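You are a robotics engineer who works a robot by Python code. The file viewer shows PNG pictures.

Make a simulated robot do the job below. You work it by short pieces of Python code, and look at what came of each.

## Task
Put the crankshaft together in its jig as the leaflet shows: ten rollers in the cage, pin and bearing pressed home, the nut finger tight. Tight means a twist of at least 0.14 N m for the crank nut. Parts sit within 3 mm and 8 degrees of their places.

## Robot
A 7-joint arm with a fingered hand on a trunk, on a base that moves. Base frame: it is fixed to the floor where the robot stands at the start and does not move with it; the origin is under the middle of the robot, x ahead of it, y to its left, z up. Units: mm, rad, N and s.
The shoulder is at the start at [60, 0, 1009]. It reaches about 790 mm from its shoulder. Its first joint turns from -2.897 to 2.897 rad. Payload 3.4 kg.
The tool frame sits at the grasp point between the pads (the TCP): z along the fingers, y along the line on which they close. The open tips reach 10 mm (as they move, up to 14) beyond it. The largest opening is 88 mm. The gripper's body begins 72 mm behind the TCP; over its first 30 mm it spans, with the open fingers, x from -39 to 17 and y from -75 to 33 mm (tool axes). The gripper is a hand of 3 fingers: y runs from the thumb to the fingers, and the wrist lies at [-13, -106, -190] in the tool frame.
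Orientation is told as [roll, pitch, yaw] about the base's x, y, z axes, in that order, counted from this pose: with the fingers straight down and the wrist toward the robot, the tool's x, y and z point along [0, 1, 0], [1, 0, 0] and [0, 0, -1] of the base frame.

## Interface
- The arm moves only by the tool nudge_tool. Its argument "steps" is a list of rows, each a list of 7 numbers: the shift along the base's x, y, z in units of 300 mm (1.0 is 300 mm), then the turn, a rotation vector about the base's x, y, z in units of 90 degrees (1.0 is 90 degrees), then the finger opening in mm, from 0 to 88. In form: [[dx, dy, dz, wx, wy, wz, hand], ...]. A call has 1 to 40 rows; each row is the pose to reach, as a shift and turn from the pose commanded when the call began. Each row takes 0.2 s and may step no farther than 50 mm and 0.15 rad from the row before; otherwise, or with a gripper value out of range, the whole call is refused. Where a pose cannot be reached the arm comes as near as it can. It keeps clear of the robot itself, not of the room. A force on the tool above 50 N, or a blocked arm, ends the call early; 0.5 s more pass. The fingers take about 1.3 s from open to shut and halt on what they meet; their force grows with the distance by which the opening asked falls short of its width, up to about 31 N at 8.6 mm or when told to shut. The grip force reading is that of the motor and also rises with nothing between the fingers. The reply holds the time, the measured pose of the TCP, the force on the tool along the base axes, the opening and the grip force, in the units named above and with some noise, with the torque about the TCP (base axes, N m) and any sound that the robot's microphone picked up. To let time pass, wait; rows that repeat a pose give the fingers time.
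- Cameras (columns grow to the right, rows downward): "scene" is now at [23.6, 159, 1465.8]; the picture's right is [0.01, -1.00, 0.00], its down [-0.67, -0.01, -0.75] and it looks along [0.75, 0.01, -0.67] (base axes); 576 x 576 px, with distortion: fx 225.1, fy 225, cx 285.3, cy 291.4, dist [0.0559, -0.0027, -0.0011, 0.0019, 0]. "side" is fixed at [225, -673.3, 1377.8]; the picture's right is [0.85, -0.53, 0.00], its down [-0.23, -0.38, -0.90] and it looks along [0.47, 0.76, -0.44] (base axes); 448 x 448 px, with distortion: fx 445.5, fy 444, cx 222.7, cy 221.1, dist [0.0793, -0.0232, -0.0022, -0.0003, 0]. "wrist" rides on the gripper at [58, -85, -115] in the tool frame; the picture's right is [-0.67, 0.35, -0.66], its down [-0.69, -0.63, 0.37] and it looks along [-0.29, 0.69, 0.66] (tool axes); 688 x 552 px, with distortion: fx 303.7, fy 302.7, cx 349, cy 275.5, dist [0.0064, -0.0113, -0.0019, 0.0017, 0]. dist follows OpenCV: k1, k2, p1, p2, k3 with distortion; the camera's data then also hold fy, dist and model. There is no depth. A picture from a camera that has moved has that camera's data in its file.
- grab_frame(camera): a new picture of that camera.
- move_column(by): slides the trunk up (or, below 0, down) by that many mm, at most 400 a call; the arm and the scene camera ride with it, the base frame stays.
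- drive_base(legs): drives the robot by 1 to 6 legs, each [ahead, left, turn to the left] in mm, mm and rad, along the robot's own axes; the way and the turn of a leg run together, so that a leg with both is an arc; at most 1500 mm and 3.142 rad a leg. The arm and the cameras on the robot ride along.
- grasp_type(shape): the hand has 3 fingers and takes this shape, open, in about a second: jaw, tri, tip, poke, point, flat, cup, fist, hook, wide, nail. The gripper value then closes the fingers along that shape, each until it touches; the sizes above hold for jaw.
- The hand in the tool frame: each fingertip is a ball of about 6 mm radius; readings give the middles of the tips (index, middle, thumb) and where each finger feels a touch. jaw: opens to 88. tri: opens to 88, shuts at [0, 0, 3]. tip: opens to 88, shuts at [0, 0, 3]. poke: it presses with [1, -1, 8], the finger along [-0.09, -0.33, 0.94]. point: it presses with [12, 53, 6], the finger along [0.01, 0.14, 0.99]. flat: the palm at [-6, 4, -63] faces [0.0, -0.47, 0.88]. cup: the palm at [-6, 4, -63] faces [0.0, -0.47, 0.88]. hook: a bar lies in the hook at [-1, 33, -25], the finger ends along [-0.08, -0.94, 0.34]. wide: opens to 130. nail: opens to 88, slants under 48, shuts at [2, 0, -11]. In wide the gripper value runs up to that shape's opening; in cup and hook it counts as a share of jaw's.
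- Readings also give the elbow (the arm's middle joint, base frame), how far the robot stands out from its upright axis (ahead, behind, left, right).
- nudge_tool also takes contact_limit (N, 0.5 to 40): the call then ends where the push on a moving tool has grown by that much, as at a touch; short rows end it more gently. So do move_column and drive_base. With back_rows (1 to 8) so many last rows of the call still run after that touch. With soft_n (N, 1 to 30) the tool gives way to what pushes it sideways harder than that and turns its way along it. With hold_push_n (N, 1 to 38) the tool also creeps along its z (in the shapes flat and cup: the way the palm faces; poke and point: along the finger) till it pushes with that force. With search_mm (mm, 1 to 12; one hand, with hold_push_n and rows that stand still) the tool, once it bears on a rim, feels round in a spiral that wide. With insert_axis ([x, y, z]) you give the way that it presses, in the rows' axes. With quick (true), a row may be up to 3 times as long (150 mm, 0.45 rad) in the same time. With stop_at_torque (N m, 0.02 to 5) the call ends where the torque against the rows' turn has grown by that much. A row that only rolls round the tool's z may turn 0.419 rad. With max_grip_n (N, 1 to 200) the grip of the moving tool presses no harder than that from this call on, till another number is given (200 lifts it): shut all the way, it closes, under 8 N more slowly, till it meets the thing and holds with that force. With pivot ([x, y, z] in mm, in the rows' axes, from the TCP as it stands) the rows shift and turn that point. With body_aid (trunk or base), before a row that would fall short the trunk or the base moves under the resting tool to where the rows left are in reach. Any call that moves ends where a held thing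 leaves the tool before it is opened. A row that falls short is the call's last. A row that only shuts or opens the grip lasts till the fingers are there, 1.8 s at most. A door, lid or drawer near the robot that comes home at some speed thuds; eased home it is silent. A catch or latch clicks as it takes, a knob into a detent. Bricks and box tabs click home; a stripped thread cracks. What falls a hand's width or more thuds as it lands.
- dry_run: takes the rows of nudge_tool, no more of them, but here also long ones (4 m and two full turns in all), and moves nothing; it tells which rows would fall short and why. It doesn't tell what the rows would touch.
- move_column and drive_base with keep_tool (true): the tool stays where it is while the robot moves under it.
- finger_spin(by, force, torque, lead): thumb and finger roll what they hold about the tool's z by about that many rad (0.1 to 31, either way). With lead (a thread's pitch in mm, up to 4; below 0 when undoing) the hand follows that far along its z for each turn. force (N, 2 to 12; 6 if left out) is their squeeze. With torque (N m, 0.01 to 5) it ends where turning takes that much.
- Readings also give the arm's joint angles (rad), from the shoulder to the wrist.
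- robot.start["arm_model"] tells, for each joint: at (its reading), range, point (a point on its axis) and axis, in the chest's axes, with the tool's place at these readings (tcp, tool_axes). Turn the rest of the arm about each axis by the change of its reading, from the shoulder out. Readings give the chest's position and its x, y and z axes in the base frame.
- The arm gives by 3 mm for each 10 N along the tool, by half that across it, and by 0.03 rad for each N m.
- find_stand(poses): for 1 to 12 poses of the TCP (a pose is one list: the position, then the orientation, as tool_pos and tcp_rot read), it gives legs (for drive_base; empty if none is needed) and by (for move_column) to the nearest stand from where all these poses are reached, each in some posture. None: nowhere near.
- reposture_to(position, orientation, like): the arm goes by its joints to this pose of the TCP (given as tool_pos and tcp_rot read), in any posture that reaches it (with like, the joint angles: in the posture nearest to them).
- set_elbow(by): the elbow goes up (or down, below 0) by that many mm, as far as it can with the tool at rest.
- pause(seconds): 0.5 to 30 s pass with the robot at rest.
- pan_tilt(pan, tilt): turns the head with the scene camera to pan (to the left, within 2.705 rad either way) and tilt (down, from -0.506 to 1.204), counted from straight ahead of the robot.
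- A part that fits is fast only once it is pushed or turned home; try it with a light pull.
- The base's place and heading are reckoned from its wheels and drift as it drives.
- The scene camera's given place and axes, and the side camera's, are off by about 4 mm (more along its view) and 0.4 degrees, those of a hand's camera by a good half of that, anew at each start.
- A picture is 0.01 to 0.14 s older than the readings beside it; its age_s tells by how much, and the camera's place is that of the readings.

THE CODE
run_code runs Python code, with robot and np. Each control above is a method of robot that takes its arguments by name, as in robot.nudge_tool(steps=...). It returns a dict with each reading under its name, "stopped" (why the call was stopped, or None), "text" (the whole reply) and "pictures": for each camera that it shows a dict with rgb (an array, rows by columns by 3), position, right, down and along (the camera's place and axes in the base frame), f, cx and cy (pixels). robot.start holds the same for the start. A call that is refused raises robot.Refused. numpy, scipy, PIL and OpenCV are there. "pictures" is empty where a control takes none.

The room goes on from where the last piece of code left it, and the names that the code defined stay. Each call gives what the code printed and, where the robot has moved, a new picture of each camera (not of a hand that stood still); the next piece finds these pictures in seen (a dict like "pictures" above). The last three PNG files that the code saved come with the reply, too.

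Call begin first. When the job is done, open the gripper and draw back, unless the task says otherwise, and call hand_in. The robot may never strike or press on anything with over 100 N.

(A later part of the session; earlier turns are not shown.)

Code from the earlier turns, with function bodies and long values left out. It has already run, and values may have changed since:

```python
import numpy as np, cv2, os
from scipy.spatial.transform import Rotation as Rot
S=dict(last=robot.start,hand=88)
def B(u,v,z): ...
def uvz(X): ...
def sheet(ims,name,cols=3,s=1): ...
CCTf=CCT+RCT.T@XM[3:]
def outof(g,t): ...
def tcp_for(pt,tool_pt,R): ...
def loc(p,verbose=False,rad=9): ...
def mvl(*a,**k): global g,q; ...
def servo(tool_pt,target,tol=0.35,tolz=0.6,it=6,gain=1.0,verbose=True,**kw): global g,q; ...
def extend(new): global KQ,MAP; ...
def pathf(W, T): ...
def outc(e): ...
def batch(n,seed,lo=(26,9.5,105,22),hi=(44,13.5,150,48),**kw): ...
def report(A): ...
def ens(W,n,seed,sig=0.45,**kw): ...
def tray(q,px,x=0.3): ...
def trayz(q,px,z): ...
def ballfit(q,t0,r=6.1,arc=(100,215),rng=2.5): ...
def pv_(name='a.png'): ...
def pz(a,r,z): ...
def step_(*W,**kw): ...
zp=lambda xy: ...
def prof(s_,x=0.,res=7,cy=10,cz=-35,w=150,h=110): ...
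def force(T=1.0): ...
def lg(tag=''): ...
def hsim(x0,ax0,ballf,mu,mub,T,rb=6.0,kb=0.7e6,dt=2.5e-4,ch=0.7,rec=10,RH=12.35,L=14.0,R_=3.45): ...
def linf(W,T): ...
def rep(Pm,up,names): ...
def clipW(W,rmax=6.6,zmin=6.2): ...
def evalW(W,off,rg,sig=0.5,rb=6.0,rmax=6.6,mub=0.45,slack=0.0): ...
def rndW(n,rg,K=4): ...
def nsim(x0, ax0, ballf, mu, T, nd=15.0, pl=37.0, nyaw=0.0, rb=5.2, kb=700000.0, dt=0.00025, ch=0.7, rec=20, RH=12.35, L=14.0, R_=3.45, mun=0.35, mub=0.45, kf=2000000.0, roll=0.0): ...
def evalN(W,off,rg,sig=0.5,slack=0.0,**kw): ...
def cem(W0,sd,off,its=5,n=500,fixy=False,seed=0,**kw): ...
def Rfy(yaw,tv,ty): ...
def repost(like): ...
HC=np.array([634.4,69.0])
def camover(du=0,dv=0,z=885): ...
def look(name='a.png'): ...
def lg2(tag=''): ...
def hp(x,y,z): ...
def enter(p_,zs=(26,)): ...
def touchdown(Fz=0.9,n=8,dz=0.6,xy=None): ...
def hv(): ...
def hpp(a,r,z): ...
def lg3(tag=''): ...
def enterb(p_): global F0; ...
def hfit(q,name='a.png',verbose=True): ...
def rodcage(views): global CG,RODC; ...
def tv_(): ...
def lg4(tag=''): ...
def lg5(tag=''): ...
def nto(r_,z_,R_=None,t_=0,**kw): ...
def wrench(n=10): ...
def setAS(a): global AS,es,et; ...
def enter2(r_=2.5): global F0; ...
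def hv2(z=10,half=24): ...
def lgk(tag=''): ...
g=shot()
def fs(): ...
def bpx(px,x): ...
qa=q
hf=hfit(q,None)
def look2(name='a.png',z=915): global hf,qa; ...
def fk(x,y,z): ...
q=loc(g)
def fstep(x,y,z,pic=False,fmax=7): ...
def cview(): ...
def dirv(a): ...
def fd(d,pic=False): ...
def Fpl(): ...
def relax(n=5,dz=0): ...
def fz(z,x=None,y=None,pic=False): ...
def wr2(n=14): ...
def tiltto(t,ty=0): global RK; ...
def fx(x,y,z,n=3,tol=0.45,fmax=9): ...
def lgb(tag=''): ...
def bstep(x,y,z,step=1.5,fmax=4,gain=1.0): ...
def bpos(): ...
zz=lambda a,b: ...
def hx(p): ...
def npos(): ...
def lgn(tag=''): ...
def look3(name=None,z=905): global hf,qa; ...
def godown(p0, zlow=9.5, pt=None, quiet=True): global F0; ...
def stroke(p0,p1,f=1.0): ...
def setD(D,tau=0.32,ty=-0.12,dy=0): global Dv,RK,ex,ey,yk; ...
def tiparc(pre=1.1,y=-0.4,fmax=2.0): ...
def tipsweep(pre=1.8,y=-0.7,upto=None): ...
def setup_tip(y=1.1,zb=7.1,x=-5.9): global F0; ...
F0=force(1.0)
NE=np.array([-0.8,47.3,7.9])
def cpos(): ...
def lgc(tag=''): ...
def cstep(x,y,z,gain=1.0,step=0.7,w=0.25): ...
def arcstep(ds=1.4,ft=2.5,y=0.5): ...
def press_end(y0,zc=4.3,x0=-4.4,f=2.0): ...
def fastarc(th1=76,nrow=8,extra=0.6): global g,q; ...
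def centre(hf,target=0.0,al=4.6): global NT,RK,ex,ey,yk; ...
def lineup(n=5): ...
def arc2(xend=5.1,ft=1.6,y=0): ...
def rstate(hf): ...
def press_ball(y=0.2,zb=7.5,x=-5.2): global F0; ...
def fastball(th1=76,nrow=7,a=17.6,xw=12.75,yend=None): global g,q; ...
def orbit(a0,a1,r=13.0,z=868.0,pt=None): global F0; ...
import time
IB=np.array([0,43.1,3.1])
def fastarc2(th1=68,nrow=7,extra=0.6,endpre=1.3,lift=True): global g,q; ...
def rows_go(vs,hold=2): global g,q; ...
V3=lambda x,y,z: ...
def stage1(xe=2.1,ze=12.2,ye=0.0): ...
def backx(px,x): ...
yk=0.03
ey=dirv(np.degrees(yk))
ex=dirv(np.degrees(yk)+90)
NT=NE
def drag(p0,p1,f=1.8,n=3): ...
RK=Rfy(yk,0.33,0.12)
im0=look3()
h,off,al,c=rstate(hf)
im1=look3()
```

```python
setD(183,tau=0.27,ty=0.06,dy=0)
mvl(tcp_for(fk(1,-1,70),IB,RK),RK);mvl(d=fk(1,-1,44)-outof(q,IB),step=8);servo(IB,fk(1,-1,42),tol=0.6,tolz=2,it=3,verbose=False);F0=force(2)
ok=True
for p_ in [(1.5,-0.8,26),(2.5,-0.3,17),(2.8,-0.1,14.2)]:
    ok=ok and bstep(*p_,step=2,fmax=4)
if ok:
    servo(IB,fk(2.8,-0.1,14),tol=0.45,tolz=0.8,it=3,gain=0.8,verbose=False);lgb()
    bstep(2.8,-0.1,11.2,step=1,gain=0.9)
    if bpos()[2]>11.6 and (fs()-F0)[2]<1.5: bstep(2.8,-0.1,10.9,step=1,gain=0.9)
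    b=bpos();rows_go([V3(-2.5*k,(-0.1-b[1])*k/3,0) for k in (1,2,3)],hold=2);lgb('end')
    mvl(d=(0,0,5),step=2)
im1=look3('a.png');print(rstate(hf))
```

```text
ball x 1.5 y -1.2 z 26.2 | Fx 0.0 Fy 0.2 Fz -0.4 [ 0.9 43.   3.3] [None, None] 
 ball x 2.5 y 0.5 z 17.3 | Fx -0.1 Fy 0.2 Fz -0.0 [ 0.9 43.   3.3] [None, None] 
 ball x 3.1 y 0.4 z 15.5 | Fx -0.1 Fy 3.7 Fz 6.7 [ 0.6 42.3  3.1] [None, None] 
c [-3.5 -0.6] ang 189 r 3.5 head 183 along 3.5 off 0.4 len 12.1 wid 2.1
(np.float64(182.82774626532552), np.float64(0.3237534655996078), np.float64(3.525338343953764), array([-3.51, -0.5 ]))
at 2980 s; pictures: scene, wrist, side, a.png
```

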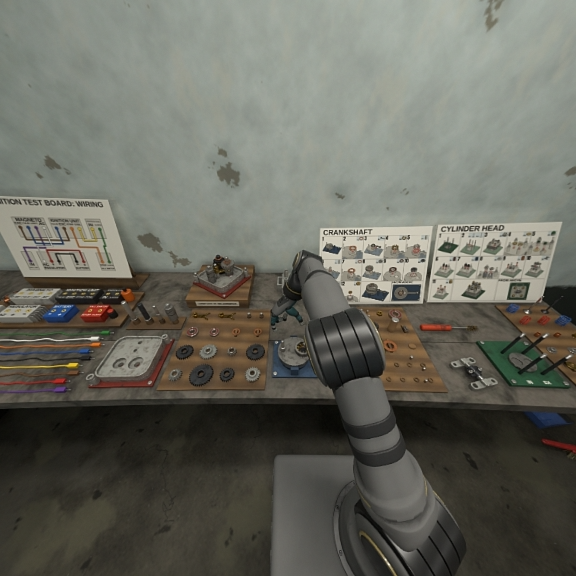

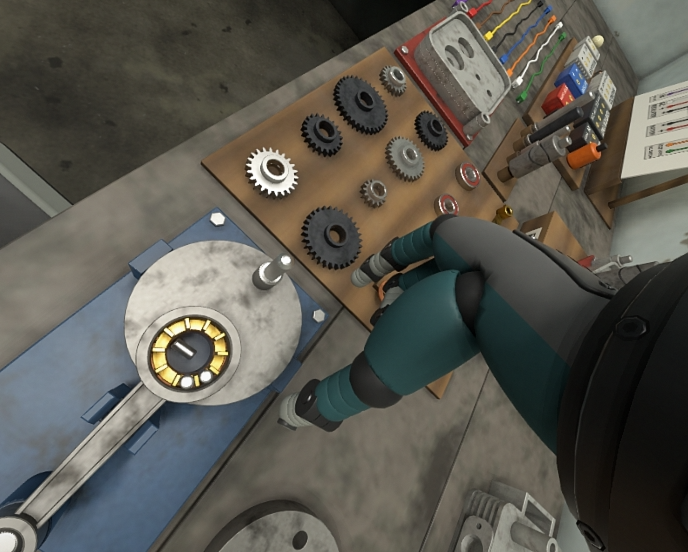

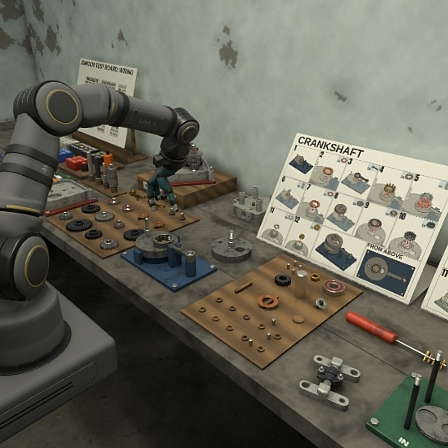

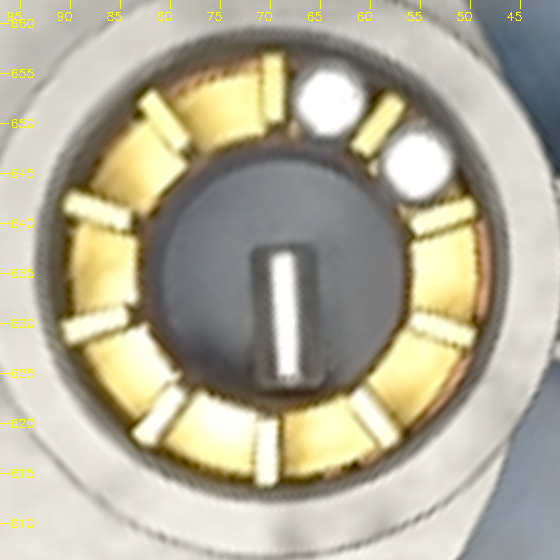

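```python
def paddrag(x0,x1,y,zb=11.2):
    global F0
    mvl(tcp_for(fk(0,-1,70),IB,RK),RK);mvl(d=fk(0,-1,44)-outof(q,IB),step=8);servo(IB,fk(0,-1,42),tol=0.6,tolz=2,it=3,verbose=False);F0=force(2)
    for p_ in [(0.3*x0,-0.8,26),(0.7*x0,y,18),(x0,y,14.2)]:
        if not bstep(*p_,step=2,fmax=3): return False
    servo(IB,fk(x0,y,14),tol=0.45,tolz=0.8,it=3,gain=0.8,verbose=False);lgb()
    bstep(x0,y,zb,step=1,gain=0.9)
    if bpos()[2]>zb+0.4 and (fs()-F0)[2]<1.2: bstep(x0,y,zb-0.2,step=1,gain=0.9)
    b=bpos();rows_go([V3((x1-b[0])*k/3,(y-b[1])*k/3,0) for k in (1,2,3)],hold=2);lgb('end')
    mvl(d=(0,0,5),step=2);return True
setD(183,tau=0.27,ty=-0.12,dy=-15)
paddrag(1.5,-5.5,-0.2)
im1=look3('a.png');print(rstate(hf))
```

```text
ball x -1.2 y -0.7 z 26.2 | Fx -0.3 Fy -0.0 Fz 0.1 [ 0.6 42.3  3.1] [None, None] 
 ball x 1.0 y -1.1 z 18.0 | Fx -0.3 Fy 0.0 Fz 0.3 [ 0.6 42.3  3.1] [None, None] 
 ball x 2.3 y 0.3 z 14.1 | Fx -0.1 Fy -0.3 Fz 0.6 [-0.1 43.5  2.9] [None, None] 
 ball x 1.7 y -0.3 z 13.9 | Fx -0.1 Fy 0.3 Fz -0.1 [-0.1 43.5  2.9] [None, None] 
 ball x 2.1 y 0.1 z 11.7 | Fx -0.2 Fy -0.1 Fz 0.8 [-0.1 43.5  2.9] [None, None] 
 ball x 1.4 y -0.4 z 10.8 | Fx -0.3 Fy -0.4 Fz 0.6 [-0.1 43.5  2.9] [None, None] 
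end ball x -5.0 y -0.5 z 10.7 | Fx 0.1 Fy 0.2 Fz 1.5 [-0.1 43.5  2.9] [None, None] 
c [-1.7 -6. ] ang 254 r 6.2 head 180 along 1.7 off 6.0 len 12.2 wid 1.9
(np.float64(180.47754379543125), np.float64(5.857081292178783), np.float64(1.7442985285185193), array([-1.7 , -5.87]))
at 3004 s; pictures: scene, wrist, side, a.png
```

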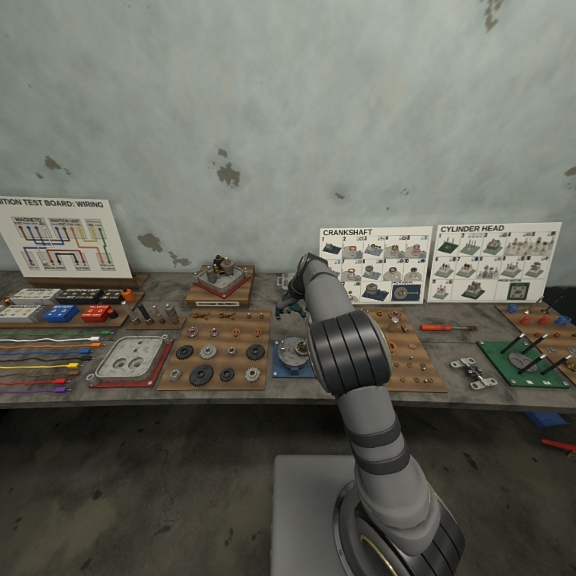

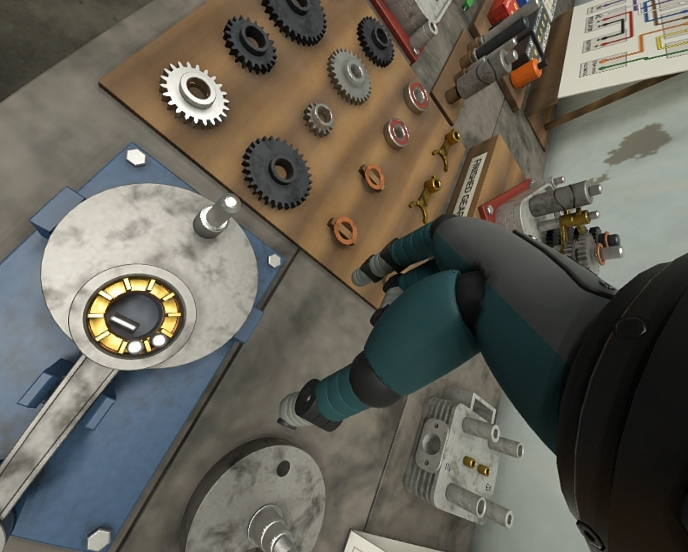

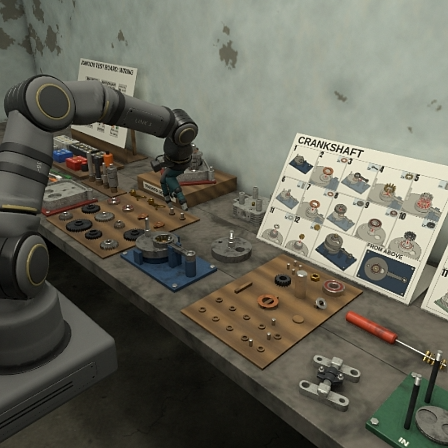

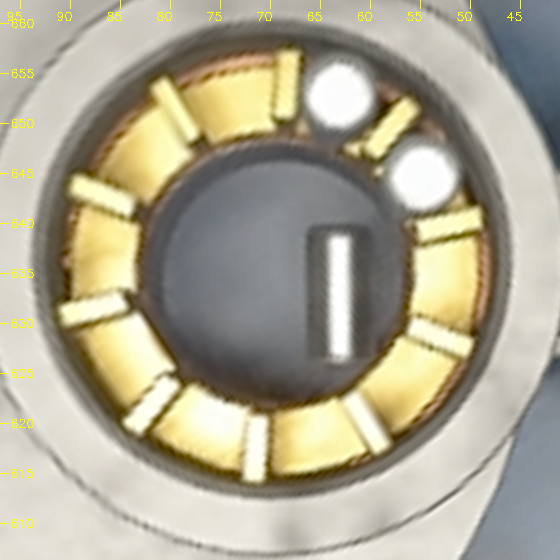

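```python
IB74=np.array([0,43.1,3.1]);TB=np.array([0.1,-43.6,1.6])
def setT(D,yaw=None,tv=-0.08,ty=0.0):
    global yk,ex,ey,RK
    yk=np.radians(D if yaw is None else yaw);ex=dirv(D);ey=dirv(D+90);RK=Rfy(yk,tv,ty)
def tpos(): p_=outof(q,TB)-hp(0,0,0);return np.array([p_@ex,p_@ey,p_[2]])
def lgt(tag=''):
    F=fs()-F0;L=S['last'];print(tag,'thumb x %.1f y %.1f z %.1f | Fx %.1f Fy %.1f Fz %.1f'%(*tpos(),F@ex,F@ey,F[2]),L['fingertips'][2],(L.get('touch') or [None]*3),'n',q['nin'],L['stopped'] or '')
def tstep(x,y,z,step=1.5,fmax=3,gain=1.0,w=0.25):
    mvl(d=(fk(x,y,z)-outof(q,TB))*gain,step=step,hold=4,w=w);lgt()
    return np.linalg.norm(fs()-F0)<fmax and not S['last']['stopped']
def tover(x=0,y=0):
    global F0
    if np.linalg.norm(Rot.from_matrix(RK@S['cR'].T).as_rotvec())>0.25:
        zl=min(outof(q,TB)[2],outof(q,IB74)[2]);mvl(d=(0,0,max(0,925-zl)));mvl(tcp_for(fk(x,y,100),TB,RK),RK)
    mvl(tcp_for(fk(x,y,62),TB,RK),RK);mvl(d=fk(x,y,46)-outof(q,TB),step=8);servo(TB,fk(x,y,45),tol=0.7,tolz=2,it=3,verbose=False);F0=force(1.5);lgt('over')
setT(0);tover(0,3)
for p_ in [(0,3,30),(0,3,20),(0,3,12),(0,3,9.5),(0,3,8.3),(0,3,7.3),(0,3,6.3),(0,3,5.3)]:
    if not tstep(*p_,step=2,fmax=1.6): break
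print(S['last']['joint angles'])
```

```text
over thumb x 0.6 y 3.0 z 46.0 | Fx 0.0 Fy 0.0 Fz 0.0 [0.3, -44.8, 1.7] [None, None, None] n 471 
 thumb x -0.7 y 2.0 z 30.5 | Fx 0.1 Fy -0.3 Fz -0.1 [0.3, -44.8, 1.7] [None, None, None] n 462 
 thumb x -0.1 y 3.9 z 19.3 | Fx -0.0 Fy 0.3 Fz -0.3 [0.3, -44.8, 1.7] [None, None, None] n 413 
 thumb x 0.8 y 2.4 z 11.8 | Fx 0.4 Fy 0.2 Fz 0.0 [0.3, -44.8, 1.7] [None, None, None] n 424 
 thumb x -1.0 y 3.0 z 10.0 | Fx 0.2 Fy 0.4 Fz -0.1 [0.3, -44.8, 1.7] [None, None, None] n 410 
 thumb x 0.3 y 2.6 z 8.2 | Fx 0.1 Fy 0.1 Fz 0.0 [0.3, -44.8, 1.7] [None, None, None] n 397 
 thumb x 0.6 y 2.9 z 7.5 | Fx 0.3 Fy 0.3 Fz 0.0 [0.3, -44.8, 1.7] [None, None, None] n 391 
 thumb x -0.7 y 3.2 z 6.3 | Fx 0.0 Fy 0.1 Fz 0.4 [0.3, -44.8, 1.7] [None, None, [1.4, -45.7, 7.9]] n 379 
 thumb x -0.2 y 2.7 z 5.8 | Fx 0.1 Fy 0.6 Fz 2.8 [-0.6, -45.6, 1.4] [None, None, [2.6, -49.1, 8.7]] n 381 
[-1.002, 0.356, -0.738, 2.217, 0.449, -0.03, -0.068]
at 3024 s; pictures: scene, wrist, side
```

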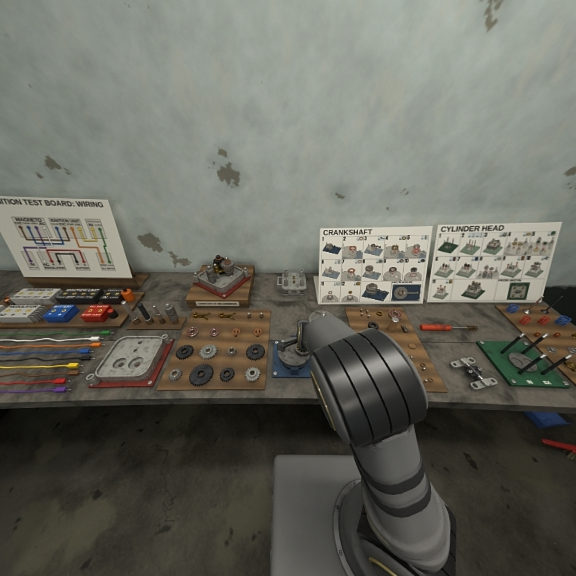

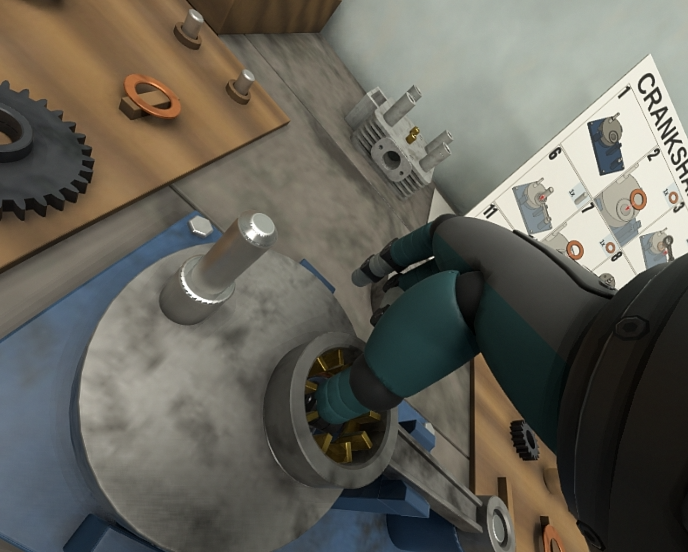

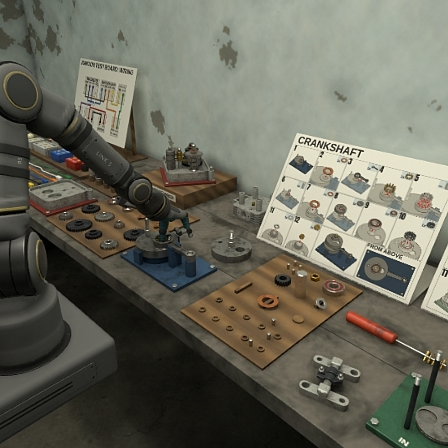

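```python
TB=np.array([0.1,-44.8,1.6])
tstep(1.5,2.5,7.6);tstep(1.5,0.0,7.6);tstep(1.5,-0.8,7.6);tstep(0,2.5,7.8)
print('back')
for x in (-3,-4,-5,-6,-7):
    if not tstep(x,2.0,7.6,fmax=1.5): break
print('fwd')
tstep(0,2.5,7.6)
for x in (2,3.5,5,6.5):
    if not tstep(x,2.0,7.6,fmax=1.5): break
tstep(0,2.5,9);tstep(0,1,45,step=6)
def lookT(name='a.png',z=915):
    global hf,qa
    p_=outof(q,TB)
    if p_[2]<880: mvl(d=(0,0,884-p_[2]),step=6)
    mvl(d=(0,0,z-outof(q,TB)[2]))
    c_=HC-uvz(S['cR']@(CCTf-TB))[:2]*0.8
    mvl(d=np.r_[c_,z]-outof(q,TB));qa=q
    hf=hfit(q,name);return hf['im']
im=lookT();print(rstate(hf),S['last']['joint angles'])
```

```text
thumb x 1.9 y 2.2 z 7.2 | Fx -0.4 Fy -0.2 Fz 0.6 [-0.2, -43.8, 3.1] [None, None, None] n 375 
 thumb x 1.2 y 0.7 z 7.6 | Fx 0.4 Fy 0.3 Fz -0.1 [0.6, -43.5, 2.1] [None, None, None] n 398 
 thumb x 1.5 y -0.4 z 7.8 | Fx 0.5 Fy 1.1 Fz 0.4 [1.4, -42.1, 1.7] [None, None, [-2.8, -48.3, 5.2]] n 375 
 thumb x 0.2 y 2.1 z 7.6 | Fx 0.8 Fy 0.9 Fz 0.3 [0.1, -44.9, 3.1] [None, None, [-4.8, -50.2, 5.0]] n 381 
back
 thumb x -3.0 y 2.4 z 7.5 | Fx 0.1 Fy 0.4 Fz -0.1 [-0.3, -44.5, 3.3] [None, None, None] n 396 
 thumb x -3.3 y 2.0 z 7.2 | Fx 0.5 Fy 0.6 Fz -0.0 [-0.7, -43.6, 1.8] [None, None, None] n 391 
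 thumb x -4.6 y 1.8 z 8.0 | Fx 0.0 Fy 0.7 Fz -0.1 [-0.5, -43.2, 2.1] [None, None, None] n 421 
 thumb x -6.9 y 1.5 z 7.8 | Fx 0.5 Fy -0.1 Fz 0.5 [0.4, -44.2, 1.7] [None, None, None] n 386 
 thumb x -7.1 y 2.2 z 7.6 | Fx 0.6 Fy 0.3 Fz 0.2 [-0.6, -43.0, 1.3] [None, None, [3.3, -50.4, 0.8]] n 409 
fwd
 thumb x 1.0 y 3.2 z 7.1 | Fx 0.0 Fy 0.2 Fz 0.1 [1.3, -44.5, 1.8] [None, None, None] n 361 
 thumb x 1.6 y 0.9 z 8.0 | Fx -0.1 Fy 0.6 Fz 0.2 [1.3, -44.5, 1.8] [None, None, [-4.7, -44.0, 6.1]] n 403 
 thumb x 2.9 y 2.2 z 7.6 | Fx 0.1 Fy 0.1 Fz 0.3 [-0.4, -43.8, 2.1] [None, None, None] n 368 
 thumb x 4.9 y 1.4 z 8.2 | Fx -0.1 Fy -0.2 Fz 0.1 [-0.1, -45.5, 3.3] [None, None, None] n 387 
 thumb x 6.0 y 2.3 z 7.6 | Fx -2.0 Fy -1.1 Fz -0.1 [-0.1, -45.5, 3.3] [None, None, [1.6, -39.4, -1.9]] n 374 
 thumb x 1.2 y 3.1 z 8.3 | Fx -0.2 Fy -0.4 Fz -0.1 [0.9, -43.1, 3.6] [None, None, None] n 373 
 thumb x 0.0 y -0.0 z 44.4 | Fx 0.3 Fy -0.0 Fz 0.1 [0.1, -44.3, 2.7] [None, None, None] n 497 
c [-1.5 -7.1] ang 258 r 7.3 head 169 along 0.2 off 7.3 len 12.1 wid 1.7
(np.float64(169.04555359095713), np.float64(7.023510252110934), np.float64(0.17103349604500157), array([-1.5 , -6.86])) [-0.984, 0.269, -0.927, 2.033, 0.466, 0.244, -0.253]
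at 3057 s; pictures: scene, wrist, side, a.png
```

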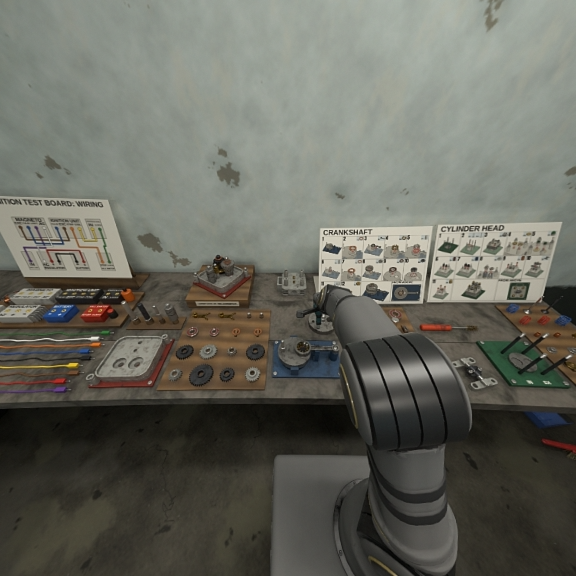

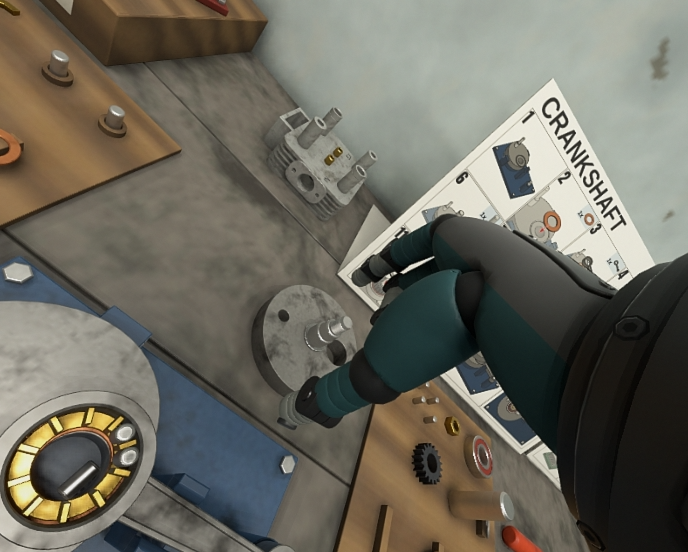

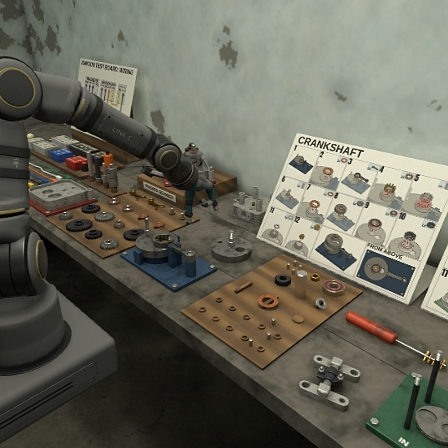

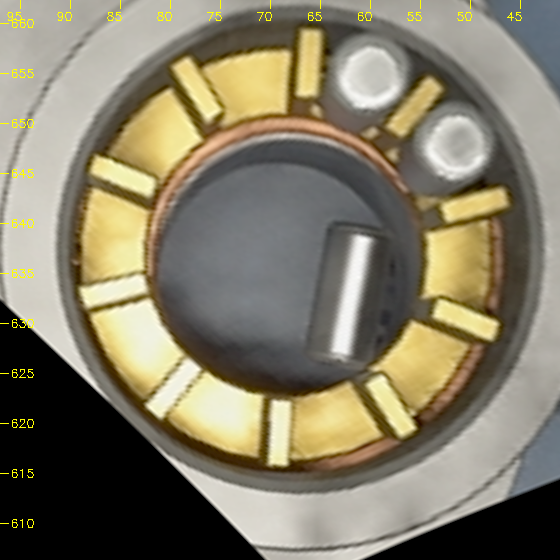

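```python
h,off,al,c=rstate(hf);a_=dirv(h)[:2];n_=dirv(h+90)[:2]
yk=np.radians(h-180);ey=dirv(h-180);ex=dirv(h-90);RK=Rfy(yk,0.4,0.12);NT=NE
mvl(d=(0,0,30));mvl(tcp_for(hp(0,0,105),IB,RK),RK)
stroke(6.6*n_-1.0*a_,2.0*n_-1.0*a_);ims=[look3()]
for k in range(3):
    h,off,al,c=rstate(hf);print('state',h,off,al)
    if abs(off)<0.6: break
    a_=dirv(h)[:2];n_=dirv(h+90)[:2];m=np.clip(-off,-2.5,2.5);p0=(off-m/2)*n_
    stroke(p0,p0+2*m*n_);ims.append(look3())
print(rstate(hf));sheet(ims,'a.png',cols=4,s=0.7)
```

```text
down nail [-0.2 -6.6  7.1] F [-0.3  0.3  2.9] [None, None, None] 
end  nail [ 0.1 -2.5  5.9] F [ 0.1 -0.4  0.7] [None, None, None] 
c [-4.7  0.9] ang 170 r 4.8 head 181 along 4.7 off -0.9 len 11.7 wid 2.1
state 180.64160402066733 -0.9985572485866948 4.691866810912893
down nail [1.1 1.1 6.5] F [ 1.1 -0.4  2.4] [[-1.0, 46.6, 8.5], None, None] 
end  nail [-1.  -0.1  6.1] F [ 2.1 -0.   1.6] [[0.0, 47.7, 6.8], None, None] 
c [-5.   0.6] ang 173 r 5.0 head 179 along 5.0 off -0.5 len 11.8 wid 2.1
state 179.1688643587089 -0.6068973197154848 4.965435305013161
down nail [-0.2  1.2  6.5] F [-0.3  0.3  1.2] [[2.1, 49.0, -23.8], None, None] 
end  nail [ 0.2 -1.3  6.6] F [1.6 0.2 1.5] [[0.2, 47.0, 8.1], None, None] 
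c [-4.4  0.5] ang 173 r 4.4 head 180 along 4.4 off -0.5 len 11.8 wid 2.1
state 179.82841952769454 -0.611773674147309 4.400878662557915
down nail [0.1 0.4 6.7] F [0.1 0.2 3. ] [[0.3, 47.5, 8.0], None, None] 
end  nail [-0.1  0.1  6.1] F [1.7 0.2 0.9] [[-0.2, 47.9, 7.4], None, None] 
c [-4.7  0.6] ang 173 r 4.7 head 179 along 4.7 off -0.5 len 11.5 wid 2.1
(np.float64(179.2568800594332), np.float64(-0.6182705201625435), np.float64(4.657390614187254), array([-4.65,  0.68]))
at 3170 s; pictures: scene, wrist, side, a.png
```

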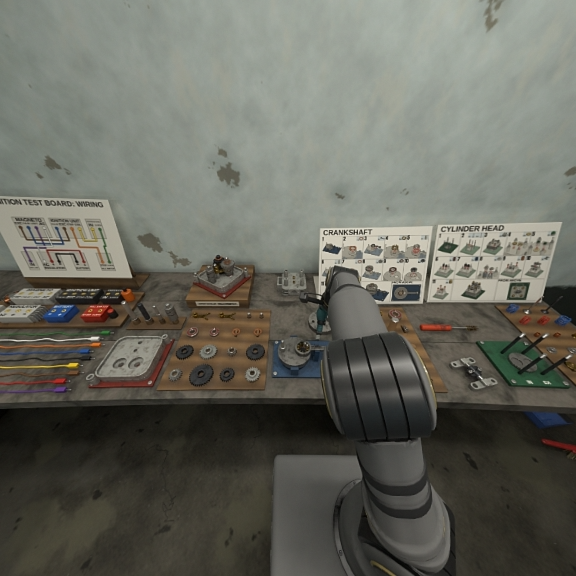

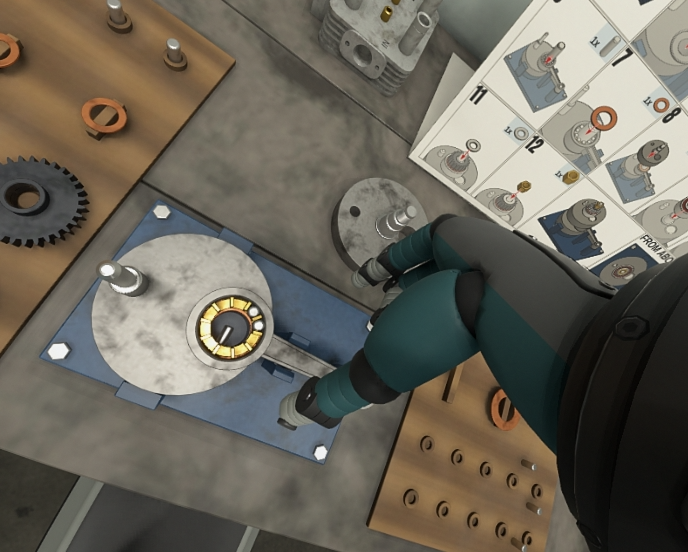

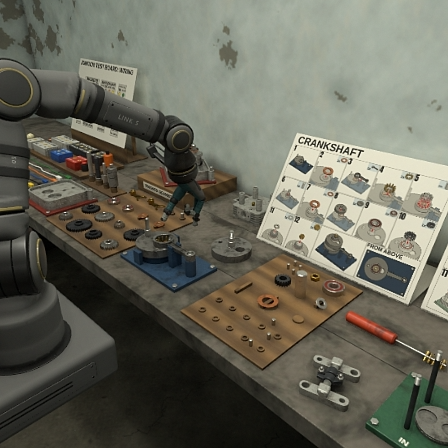

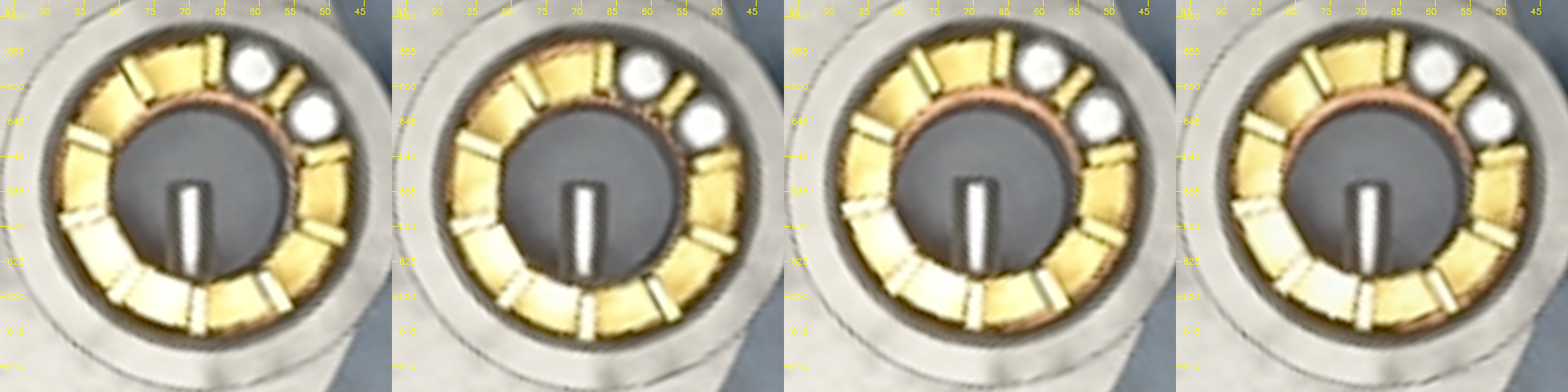

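```python
mvl(d=(0,0,990-outof(q,IB)[2]))
def RT(yaw,lean_dir=0,lean=0.0,tv=-0.08):
    # thumb upright at tv; then its top leans by `lean` rad toward bench heading lean_dir
    ax=B(*dirv(lean_dir+90));return Rot.from_rotvec(ax*lean).as_matrix()@Rfy(np.radians(yaw),tv,0.0)
setT(180);RK=RT(122,180,0.05)
Rm=RT(60,180,0.0,tv=0.1);mvl(tcp_for(hp(0,0,160),TB,Rm),Rm);print(S['last']['joint angles'])
repost([0.2,0.3,0.2,1.7,0.1,1.1,0.0]);print(S['last']['joint angles'])
mvl(tcp_for(hp(0,0,150),TB,RK),RK);print(S['last']['joint angles'],q['nin'],q['sig'])
mvl(d=(0,0,-50));print(S['last']['joint angles'],q['nin'],q['sig'],outof(q,TB))
```

```text
[-0.935, 0.209, -0.846, 1.768, 0.709, 0.993, -1.244]
[0.7, 0.243, 0.988, 1.766, 0.232, 0.866, -0.922] [344.0, 5.4, 1254.1] None
[0.7, 0.243, 0.988, 1.766, 0.232, 0.866, -0.922]
[0.744, 0.641, 1.199, 1.564, 0.105, 1.396, -1.765] 83 0.3144711381423916
[0.726, 0.707, 1.143, 1.653, 0.059, 1.278, -1.813] 62 0.2677578492080292 [636.42  66.46 929.85]
at 3180 s; pictures: scene, wrist, side
```

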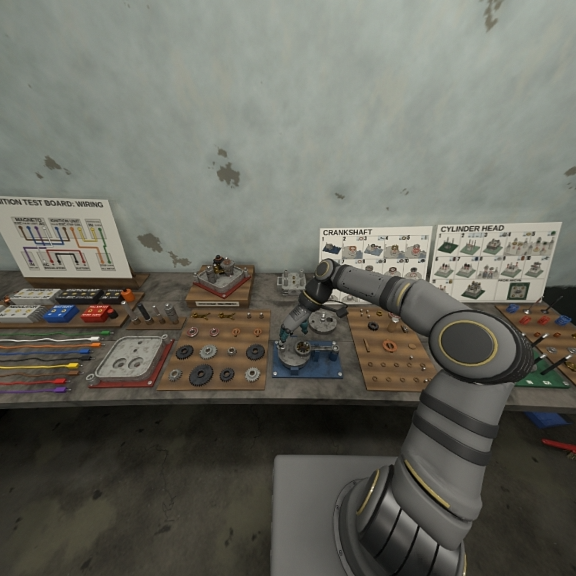

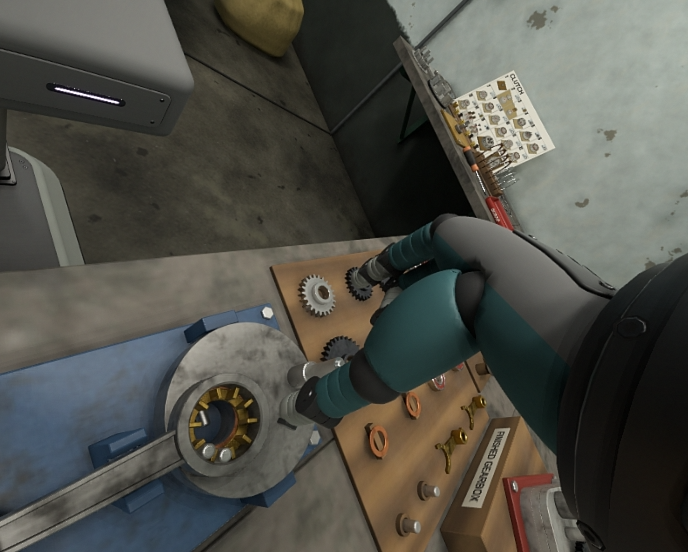

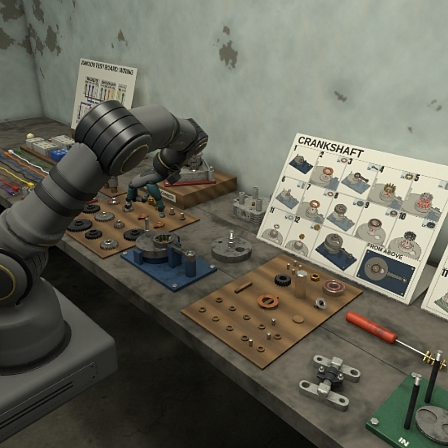

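```python
new=[]
for p_ in [(0,0,100),(20,-15,80),(-15,-15,65),(0,0,60),(0,0,46)]:
    mvl(d=hp(*p_)-outof(q,TB),step=15,hold=4);new.append(g);print(q['nin'],round(q['sig'],2),outof(q,TB)-hp(0,0,0),S['last']['stopped'])
t0=time.time();extend(new);print(time.time()-t0)
q=loc(g);print(q['nin'],q['sig'],outof(q,TB)-hp(0,0,0))
```

```text
72 0.28 [ -0.05  -0.27 100.91] None
38 0.26 [ 19.6  -14.17  78.71] None
loc in 25/41 sig 0.31 d [ 0.34 -0.17  0.42]
25 0.31 [-15.73 -14.21  65.39] None
47 0.27 [ 1.29 -0.85 61.04] None
32 0.3 [-0.37 -0.11 46.29] None
pts 3124 obs 15992 of 19963 med px 0.18
[np.float64(0.92), np.float64(1.88), np.float64(0.89), np.float64(1.13), np.float64(1.62)]
18.112503051757812
147 0.052165930941639 [-0.44  0.12 45.87]
at 3186 s; pictures: scene, wrist, side
```

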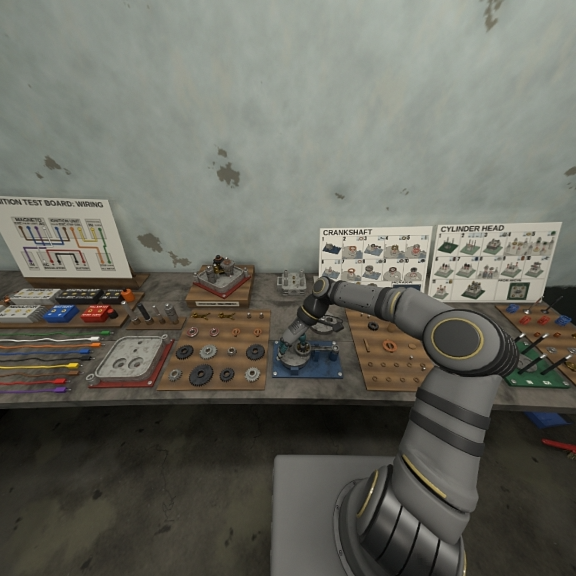

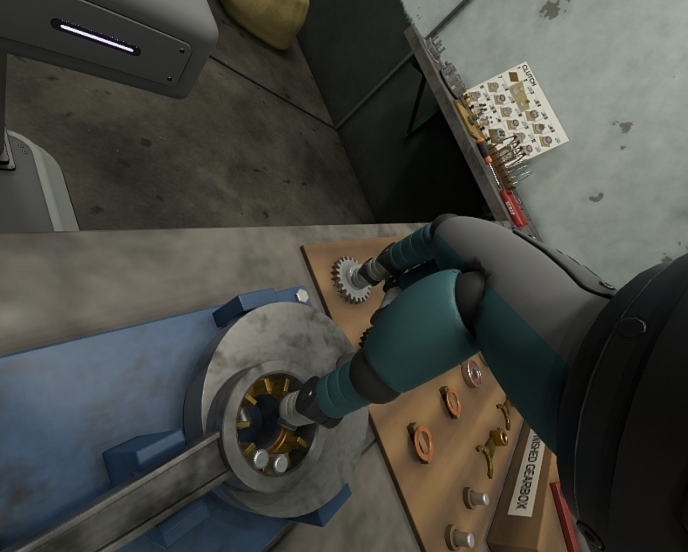

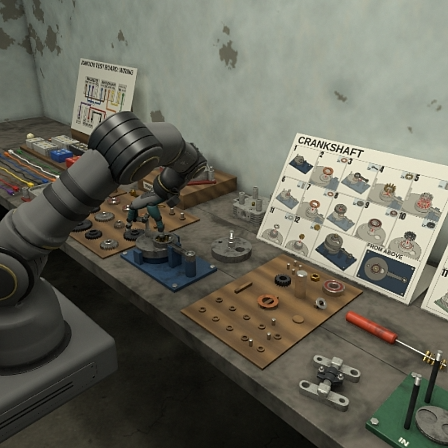

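```python
TB=np.array([0.1,-44.3,2.2]);F0=force(1.5);new=[];ok=True
for p_ in [(0,0,36),(0,0,27),(0,0,20),(0,0,15.5)]:
    ok=ok and tstep(*p_,step=2,fmax=2);new.append(g)
if ok:
    extend(new);q=loc(g);lgt()
    for dx,dy in [(-1,0),(1,0),(0,1),(0,-1)]:
        print('dir',dx,dy)
        for s in (4,5,5.8,6.6,7.4,8.2):
            if not tstep(dx*s,dy*s,15.5,fmax=1.2,step=1.5): break
        tstep(0,0,15.5)
```

```text
thumb x 0.9 y 0.3 z 35.6 | Fx -0.1 Fy -0.1 Fz -0.2 [0.4, -43.8, 3.4] [None, None, None] n 110 
 thumb x -0.5 y -0.2 z 27.3 | Fx -0.1 Fy -0.2 Fz -0.1 [0.4, -43.8, 3.4] [None, None, None] n 103 
 thumb x -0.3 y -0.4 z 19.8 | Fx -0.4 Fy -0.2 Fz -0.3 [0.4, -43.8, 3.4] [None, None, None] n 86 
 thumb x 0.8 y -0.0 z 15.6 | Fx -0.1 Fy -0.1 Fz -0.3 [0.4, -43.8, 3.4] [None, None, None] n 80 
pts 3224 obs 16709 of 20997 med px 0.18
[np.float64(0.89), np.float64(0.51), np.float64(1.03), np.float64(1.6)]
 thumb x 0.8 y -0.0 z 15.6 | Fx -0.1 Fy -0.1 Fz -0.3 [0.4, -43.8, 3.4] [None, None, None] n 167 
dir -1 0
 thumb x -4.4 y -0.2 z 15.1 | Fx -0.0 Fy -0.6 Fz -0.2 [0.4, -43.8, 3.4] [None, None, None] n 142 
 thumb x -5.3 y 0.4 z 15.7 | Fx -0.0 Fy -0.2 Fz -0.5 [0.4, -43.8, 3.4] [None, None, None] n 137 
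 thumb x -6.1 y 0.1 z 15.3 | Fx 0.1 Fy -0.3 Fz -0.2 [0.4, -43.8, 3.4] [None, None, [-3.1, -50.2, 1.4]] n 129 
 thumb x -6.5 y 0.4 z 15.8 | Fx 0.9 Fy -0.2 Fz -0.5 [0.3, -42.9, 2.2] [None, None, [-4.4, -49.2, 1.3]] n 140 
 thumb x -6.8 y -0.6 z 15.8 | Fx 2.5 Fy 0.1 Fz -0.0 [1.1, -44.1, 2.3] [None, None, [-4.2, -50.1, 0.8]] n 134 
 thumb x -0.6 y 0.3 z 15.2 | Fx 0.1 Fy -0.3 Fz -0.2 [-0.7, -44.8, 2.0] [None, None, None] n 139 
dir 1 0
 thumb x 4.1 y 0.1 z 16.4 | Fx -0.0 Fy -0.2 Fz -0.1 [-0.7, -44.8, 2.0] [None, None, None] n 131 
 thumb x 5.1 y -0.2 z 15.2 | Fx -0.5 Fy -0.4 Fz -0.1 [-0.7, -44.2, 3.3] [None, None, None] n 108 
 thumb x 5.2 y 0.3 z 15.8 | Fx -0.4 Fy -0.4 Fz -0.0 [-0.7, -44.2, 3.3] [None, None, None] n 114 
 thumb x 6.4 y -0.2 z 15.6 | Fx -1.1 Fy -0.0 Fz 0.4 [-1.8, -45.3, 1.8] [None, None, None] n 106 
 thumb x 0.4 y -0.3 z 15.3 | Fx -0.4 Fy -0.2 Fz -0.1 [-1.2, -43.9, 1.9] [None, None, None] n 117 
dir 0 1
 thumb x 0.5 y 3.8 z 15.1 | Fx 0.1 Fy -0.4 Fz -0.5 [-1.2, -43.9, 1.9] [None, None, None] n 93 
 thumb x -0.4 y 5.3 z 15.5 | Fx 0.1 Fy -0.2 Fz -0.4 [-1.2, -43.9, 1.9] [None, None, None] n 99 
 thumb x -0.3 y 5.8 z 15.2 | Fx -0.2 Fy -0.7 Fz 0.0 [-1.2, -43.9, 1.9] [None, None, None] n 98 
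 thumb x 0.8 y 7.1 z 14.8 | Fx -0.2 Fy -1.1 Fz -0.0 [0.0, -42.4, 2.7] [None, None, [2.8, -50.1, 2.0]] n 97 
 thumb x -0.8 y 6.6 z 15.9 | Fx 0.1 Fy -1.5 Fz -0.1 [0.0, -42.4, 2.7] [None, None, [3.3, -51.0, 0.7]] n 104 
 thumb x 0.4 y 0.1 z 15.8 | Fx -0.1 Fy -0.5 Fz -0.5 [-0.5, -43.5, 3.5] [None, None, None] n 113 
dir 0 -1
 thumb x -0.3 y -3.7 z 15.1 | Fx 0.1 Fy -0.1 Fz -0.2 [-0.5, -43.5, 3.5] [None, None, None] n 122 
 thumb x -0.2 y -5.1 z 15.7 | Fx -0.2 Fy 0.3 Fz -0.3 [0.1, -44.0, 2.7] [None, None, [-3.1, -38.4, -1.3]] n 108 
 thumb x 0.7 y -5.9 z 15.4 | Fx -0.3 Fy 0.8 Fz -0.3 [0.2, -44.8, 2.6] [None, None, [-0.6, -36.3, -14.7]] n 111 
 thumb x -0.3 y -6.4 z 15.9 | Fx -0.4 Fy 2.0 Fz -1.2 [0.4, -44.2, 3.4] [None, None, [-2.2, -39.0, 1.2]] n 113 
 thumb x -0.0 y -0.2 z 15.8 | Fx -0.2 Fy -0.8 Fz -0.2 [0.4, -44.2, 3.4] [None, None, None] n 121
at 3228 s; pictures: scene, wrist, side
```

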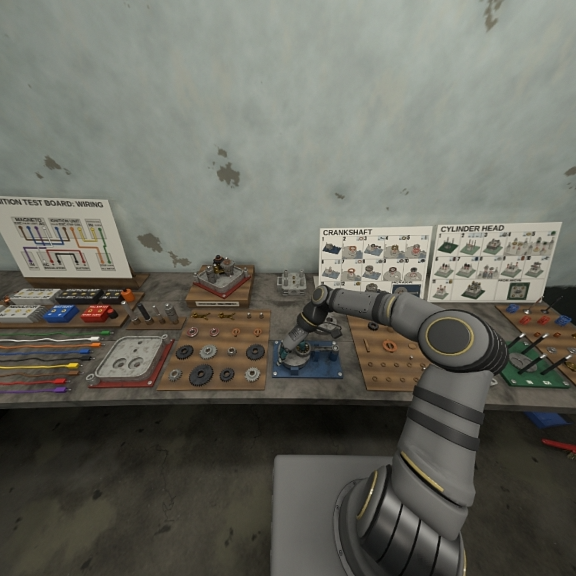

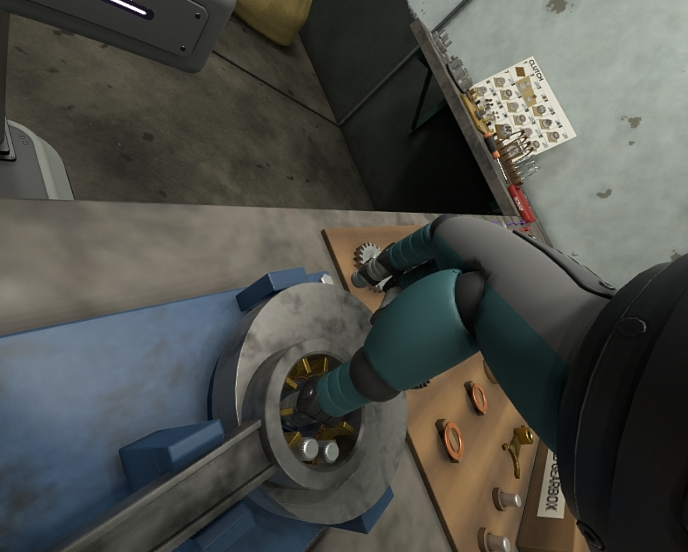

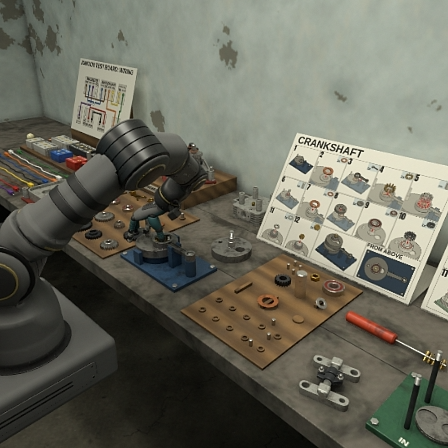

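```python
TB=np.array([0.0,-43.6,2.0])
def tarc(th1=76,nrow=6,a=18.2,xw=12.35,yend=None,k_=4.5):
    b0=tpos();yend=b0[1] if yend is None else yend;vs=[];bb=min(b0[2]-0.4,6.9)
    for k in range(1,nrow+1):
        th=np.radians(th1)*k/nrow;b=bb-k_*max(0,th-0.08)
        X=(6.9-b)*np.sin(th)+a*np.cos(th)+0.35*np.exp(-th/0.3);Z=a*np.sin(th)+b*np.cos(th)+0.4
        vs.append(V3(max(xw-X,-5.4)-b0[0],(yend-b0[1])*k/nrow,Z-b0[2]))
    print(np.round([[v@ex+b0[0],v[2]+b0[2]] for v in vs],1).tolist())
    rows_go(vs,hold=2);lgt('end')
def tpress(y,x=-5.3,z=7.1):
    tstep(-4.5,y,14.5);servo(TB,fk(-5.2,y,14),tol=0.4,tolz=0.8,it=4,gain=0.8,verbose=False);lgt('set')
    tstep(x,y,z+0.2,step=2.5,w=0.1)
    for i in range(2):
        b_=tpos()
        if abs(b_[0]-x)<0.5 and abs(b_[1]-y)<0.6 and b_[2]<z+0.4: break
        tstep(x,y,z,gain=0.85,step=1,w=0.1)
F0=force(1.5)
tpress(-0.5);tarc(yend=-0.3)
mvl(d=(0,0,5),step=1.5,hold=1);mvl(d=-2.5*ex+np.array([0,0,6]),step=3,hold=1)
im=lookT();print(rstate(hf))
```

```text
thumb x -4.6 y -0.9 z 13.9 | Fx 0.0 Fy 0.1 Fz 0.2 [0.4, -44.2, 3.4] [None, None, None] n 95 
set thumb x -5.1 y -0.3 z 13.7 | Fx -0.1 Fy -0.0 Fz -0.1 [0.4, -44.2, 3.4] [None, None, None] n 102 
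 thumb x -5.7 y -1.2 z 7.8 | Fx 0.2 Fy 0.1 Fz 1.3 [0.4, -44.2, 3.4] [None, None, [0.1, -46.4, 2.9]] n 86 
 thumb x -5.5 y -0.6 z 7.6 | Fx 0.1 Fy -0.1 Fz 0.7 [-0.5, -43.9, 2.0] [None, None, [-3.6, -47.0, 2.2]] n 85 
 thumb x -5.4 y -0.1 z 7.1 | Fx 0.2 Fy -0.1 Fz 0.6 [0.1, -43.1, 1.9] [None, None, [-2.2, -46.4, 2.1]] n 78 
[[-5.4, 10.3], [-5.0, 12.8], [-3.8, 14.8], [-2.2, 16.4], [-0.1, 17.6], [2.3, 18.3]]
end thumb x 2.6 y -0.7 z 18.5 | Fx -0.3 Fy -0.7 Fz 0.0 [0.1, -43.1, 1.9] [None, None, None] n 117 
c [-5.2 -0.6] ang 187 r 5.2 head 180 along 5.1 off 0.6 len 11.9 wid 1.9
(np.float64(179.8323111460115), np.float64(0.5453279166381366), np.float64(5.148221912258947), array([-5.15, -0.53]))
at 3245 s; pictures: scene, wrist, side, a.png
```

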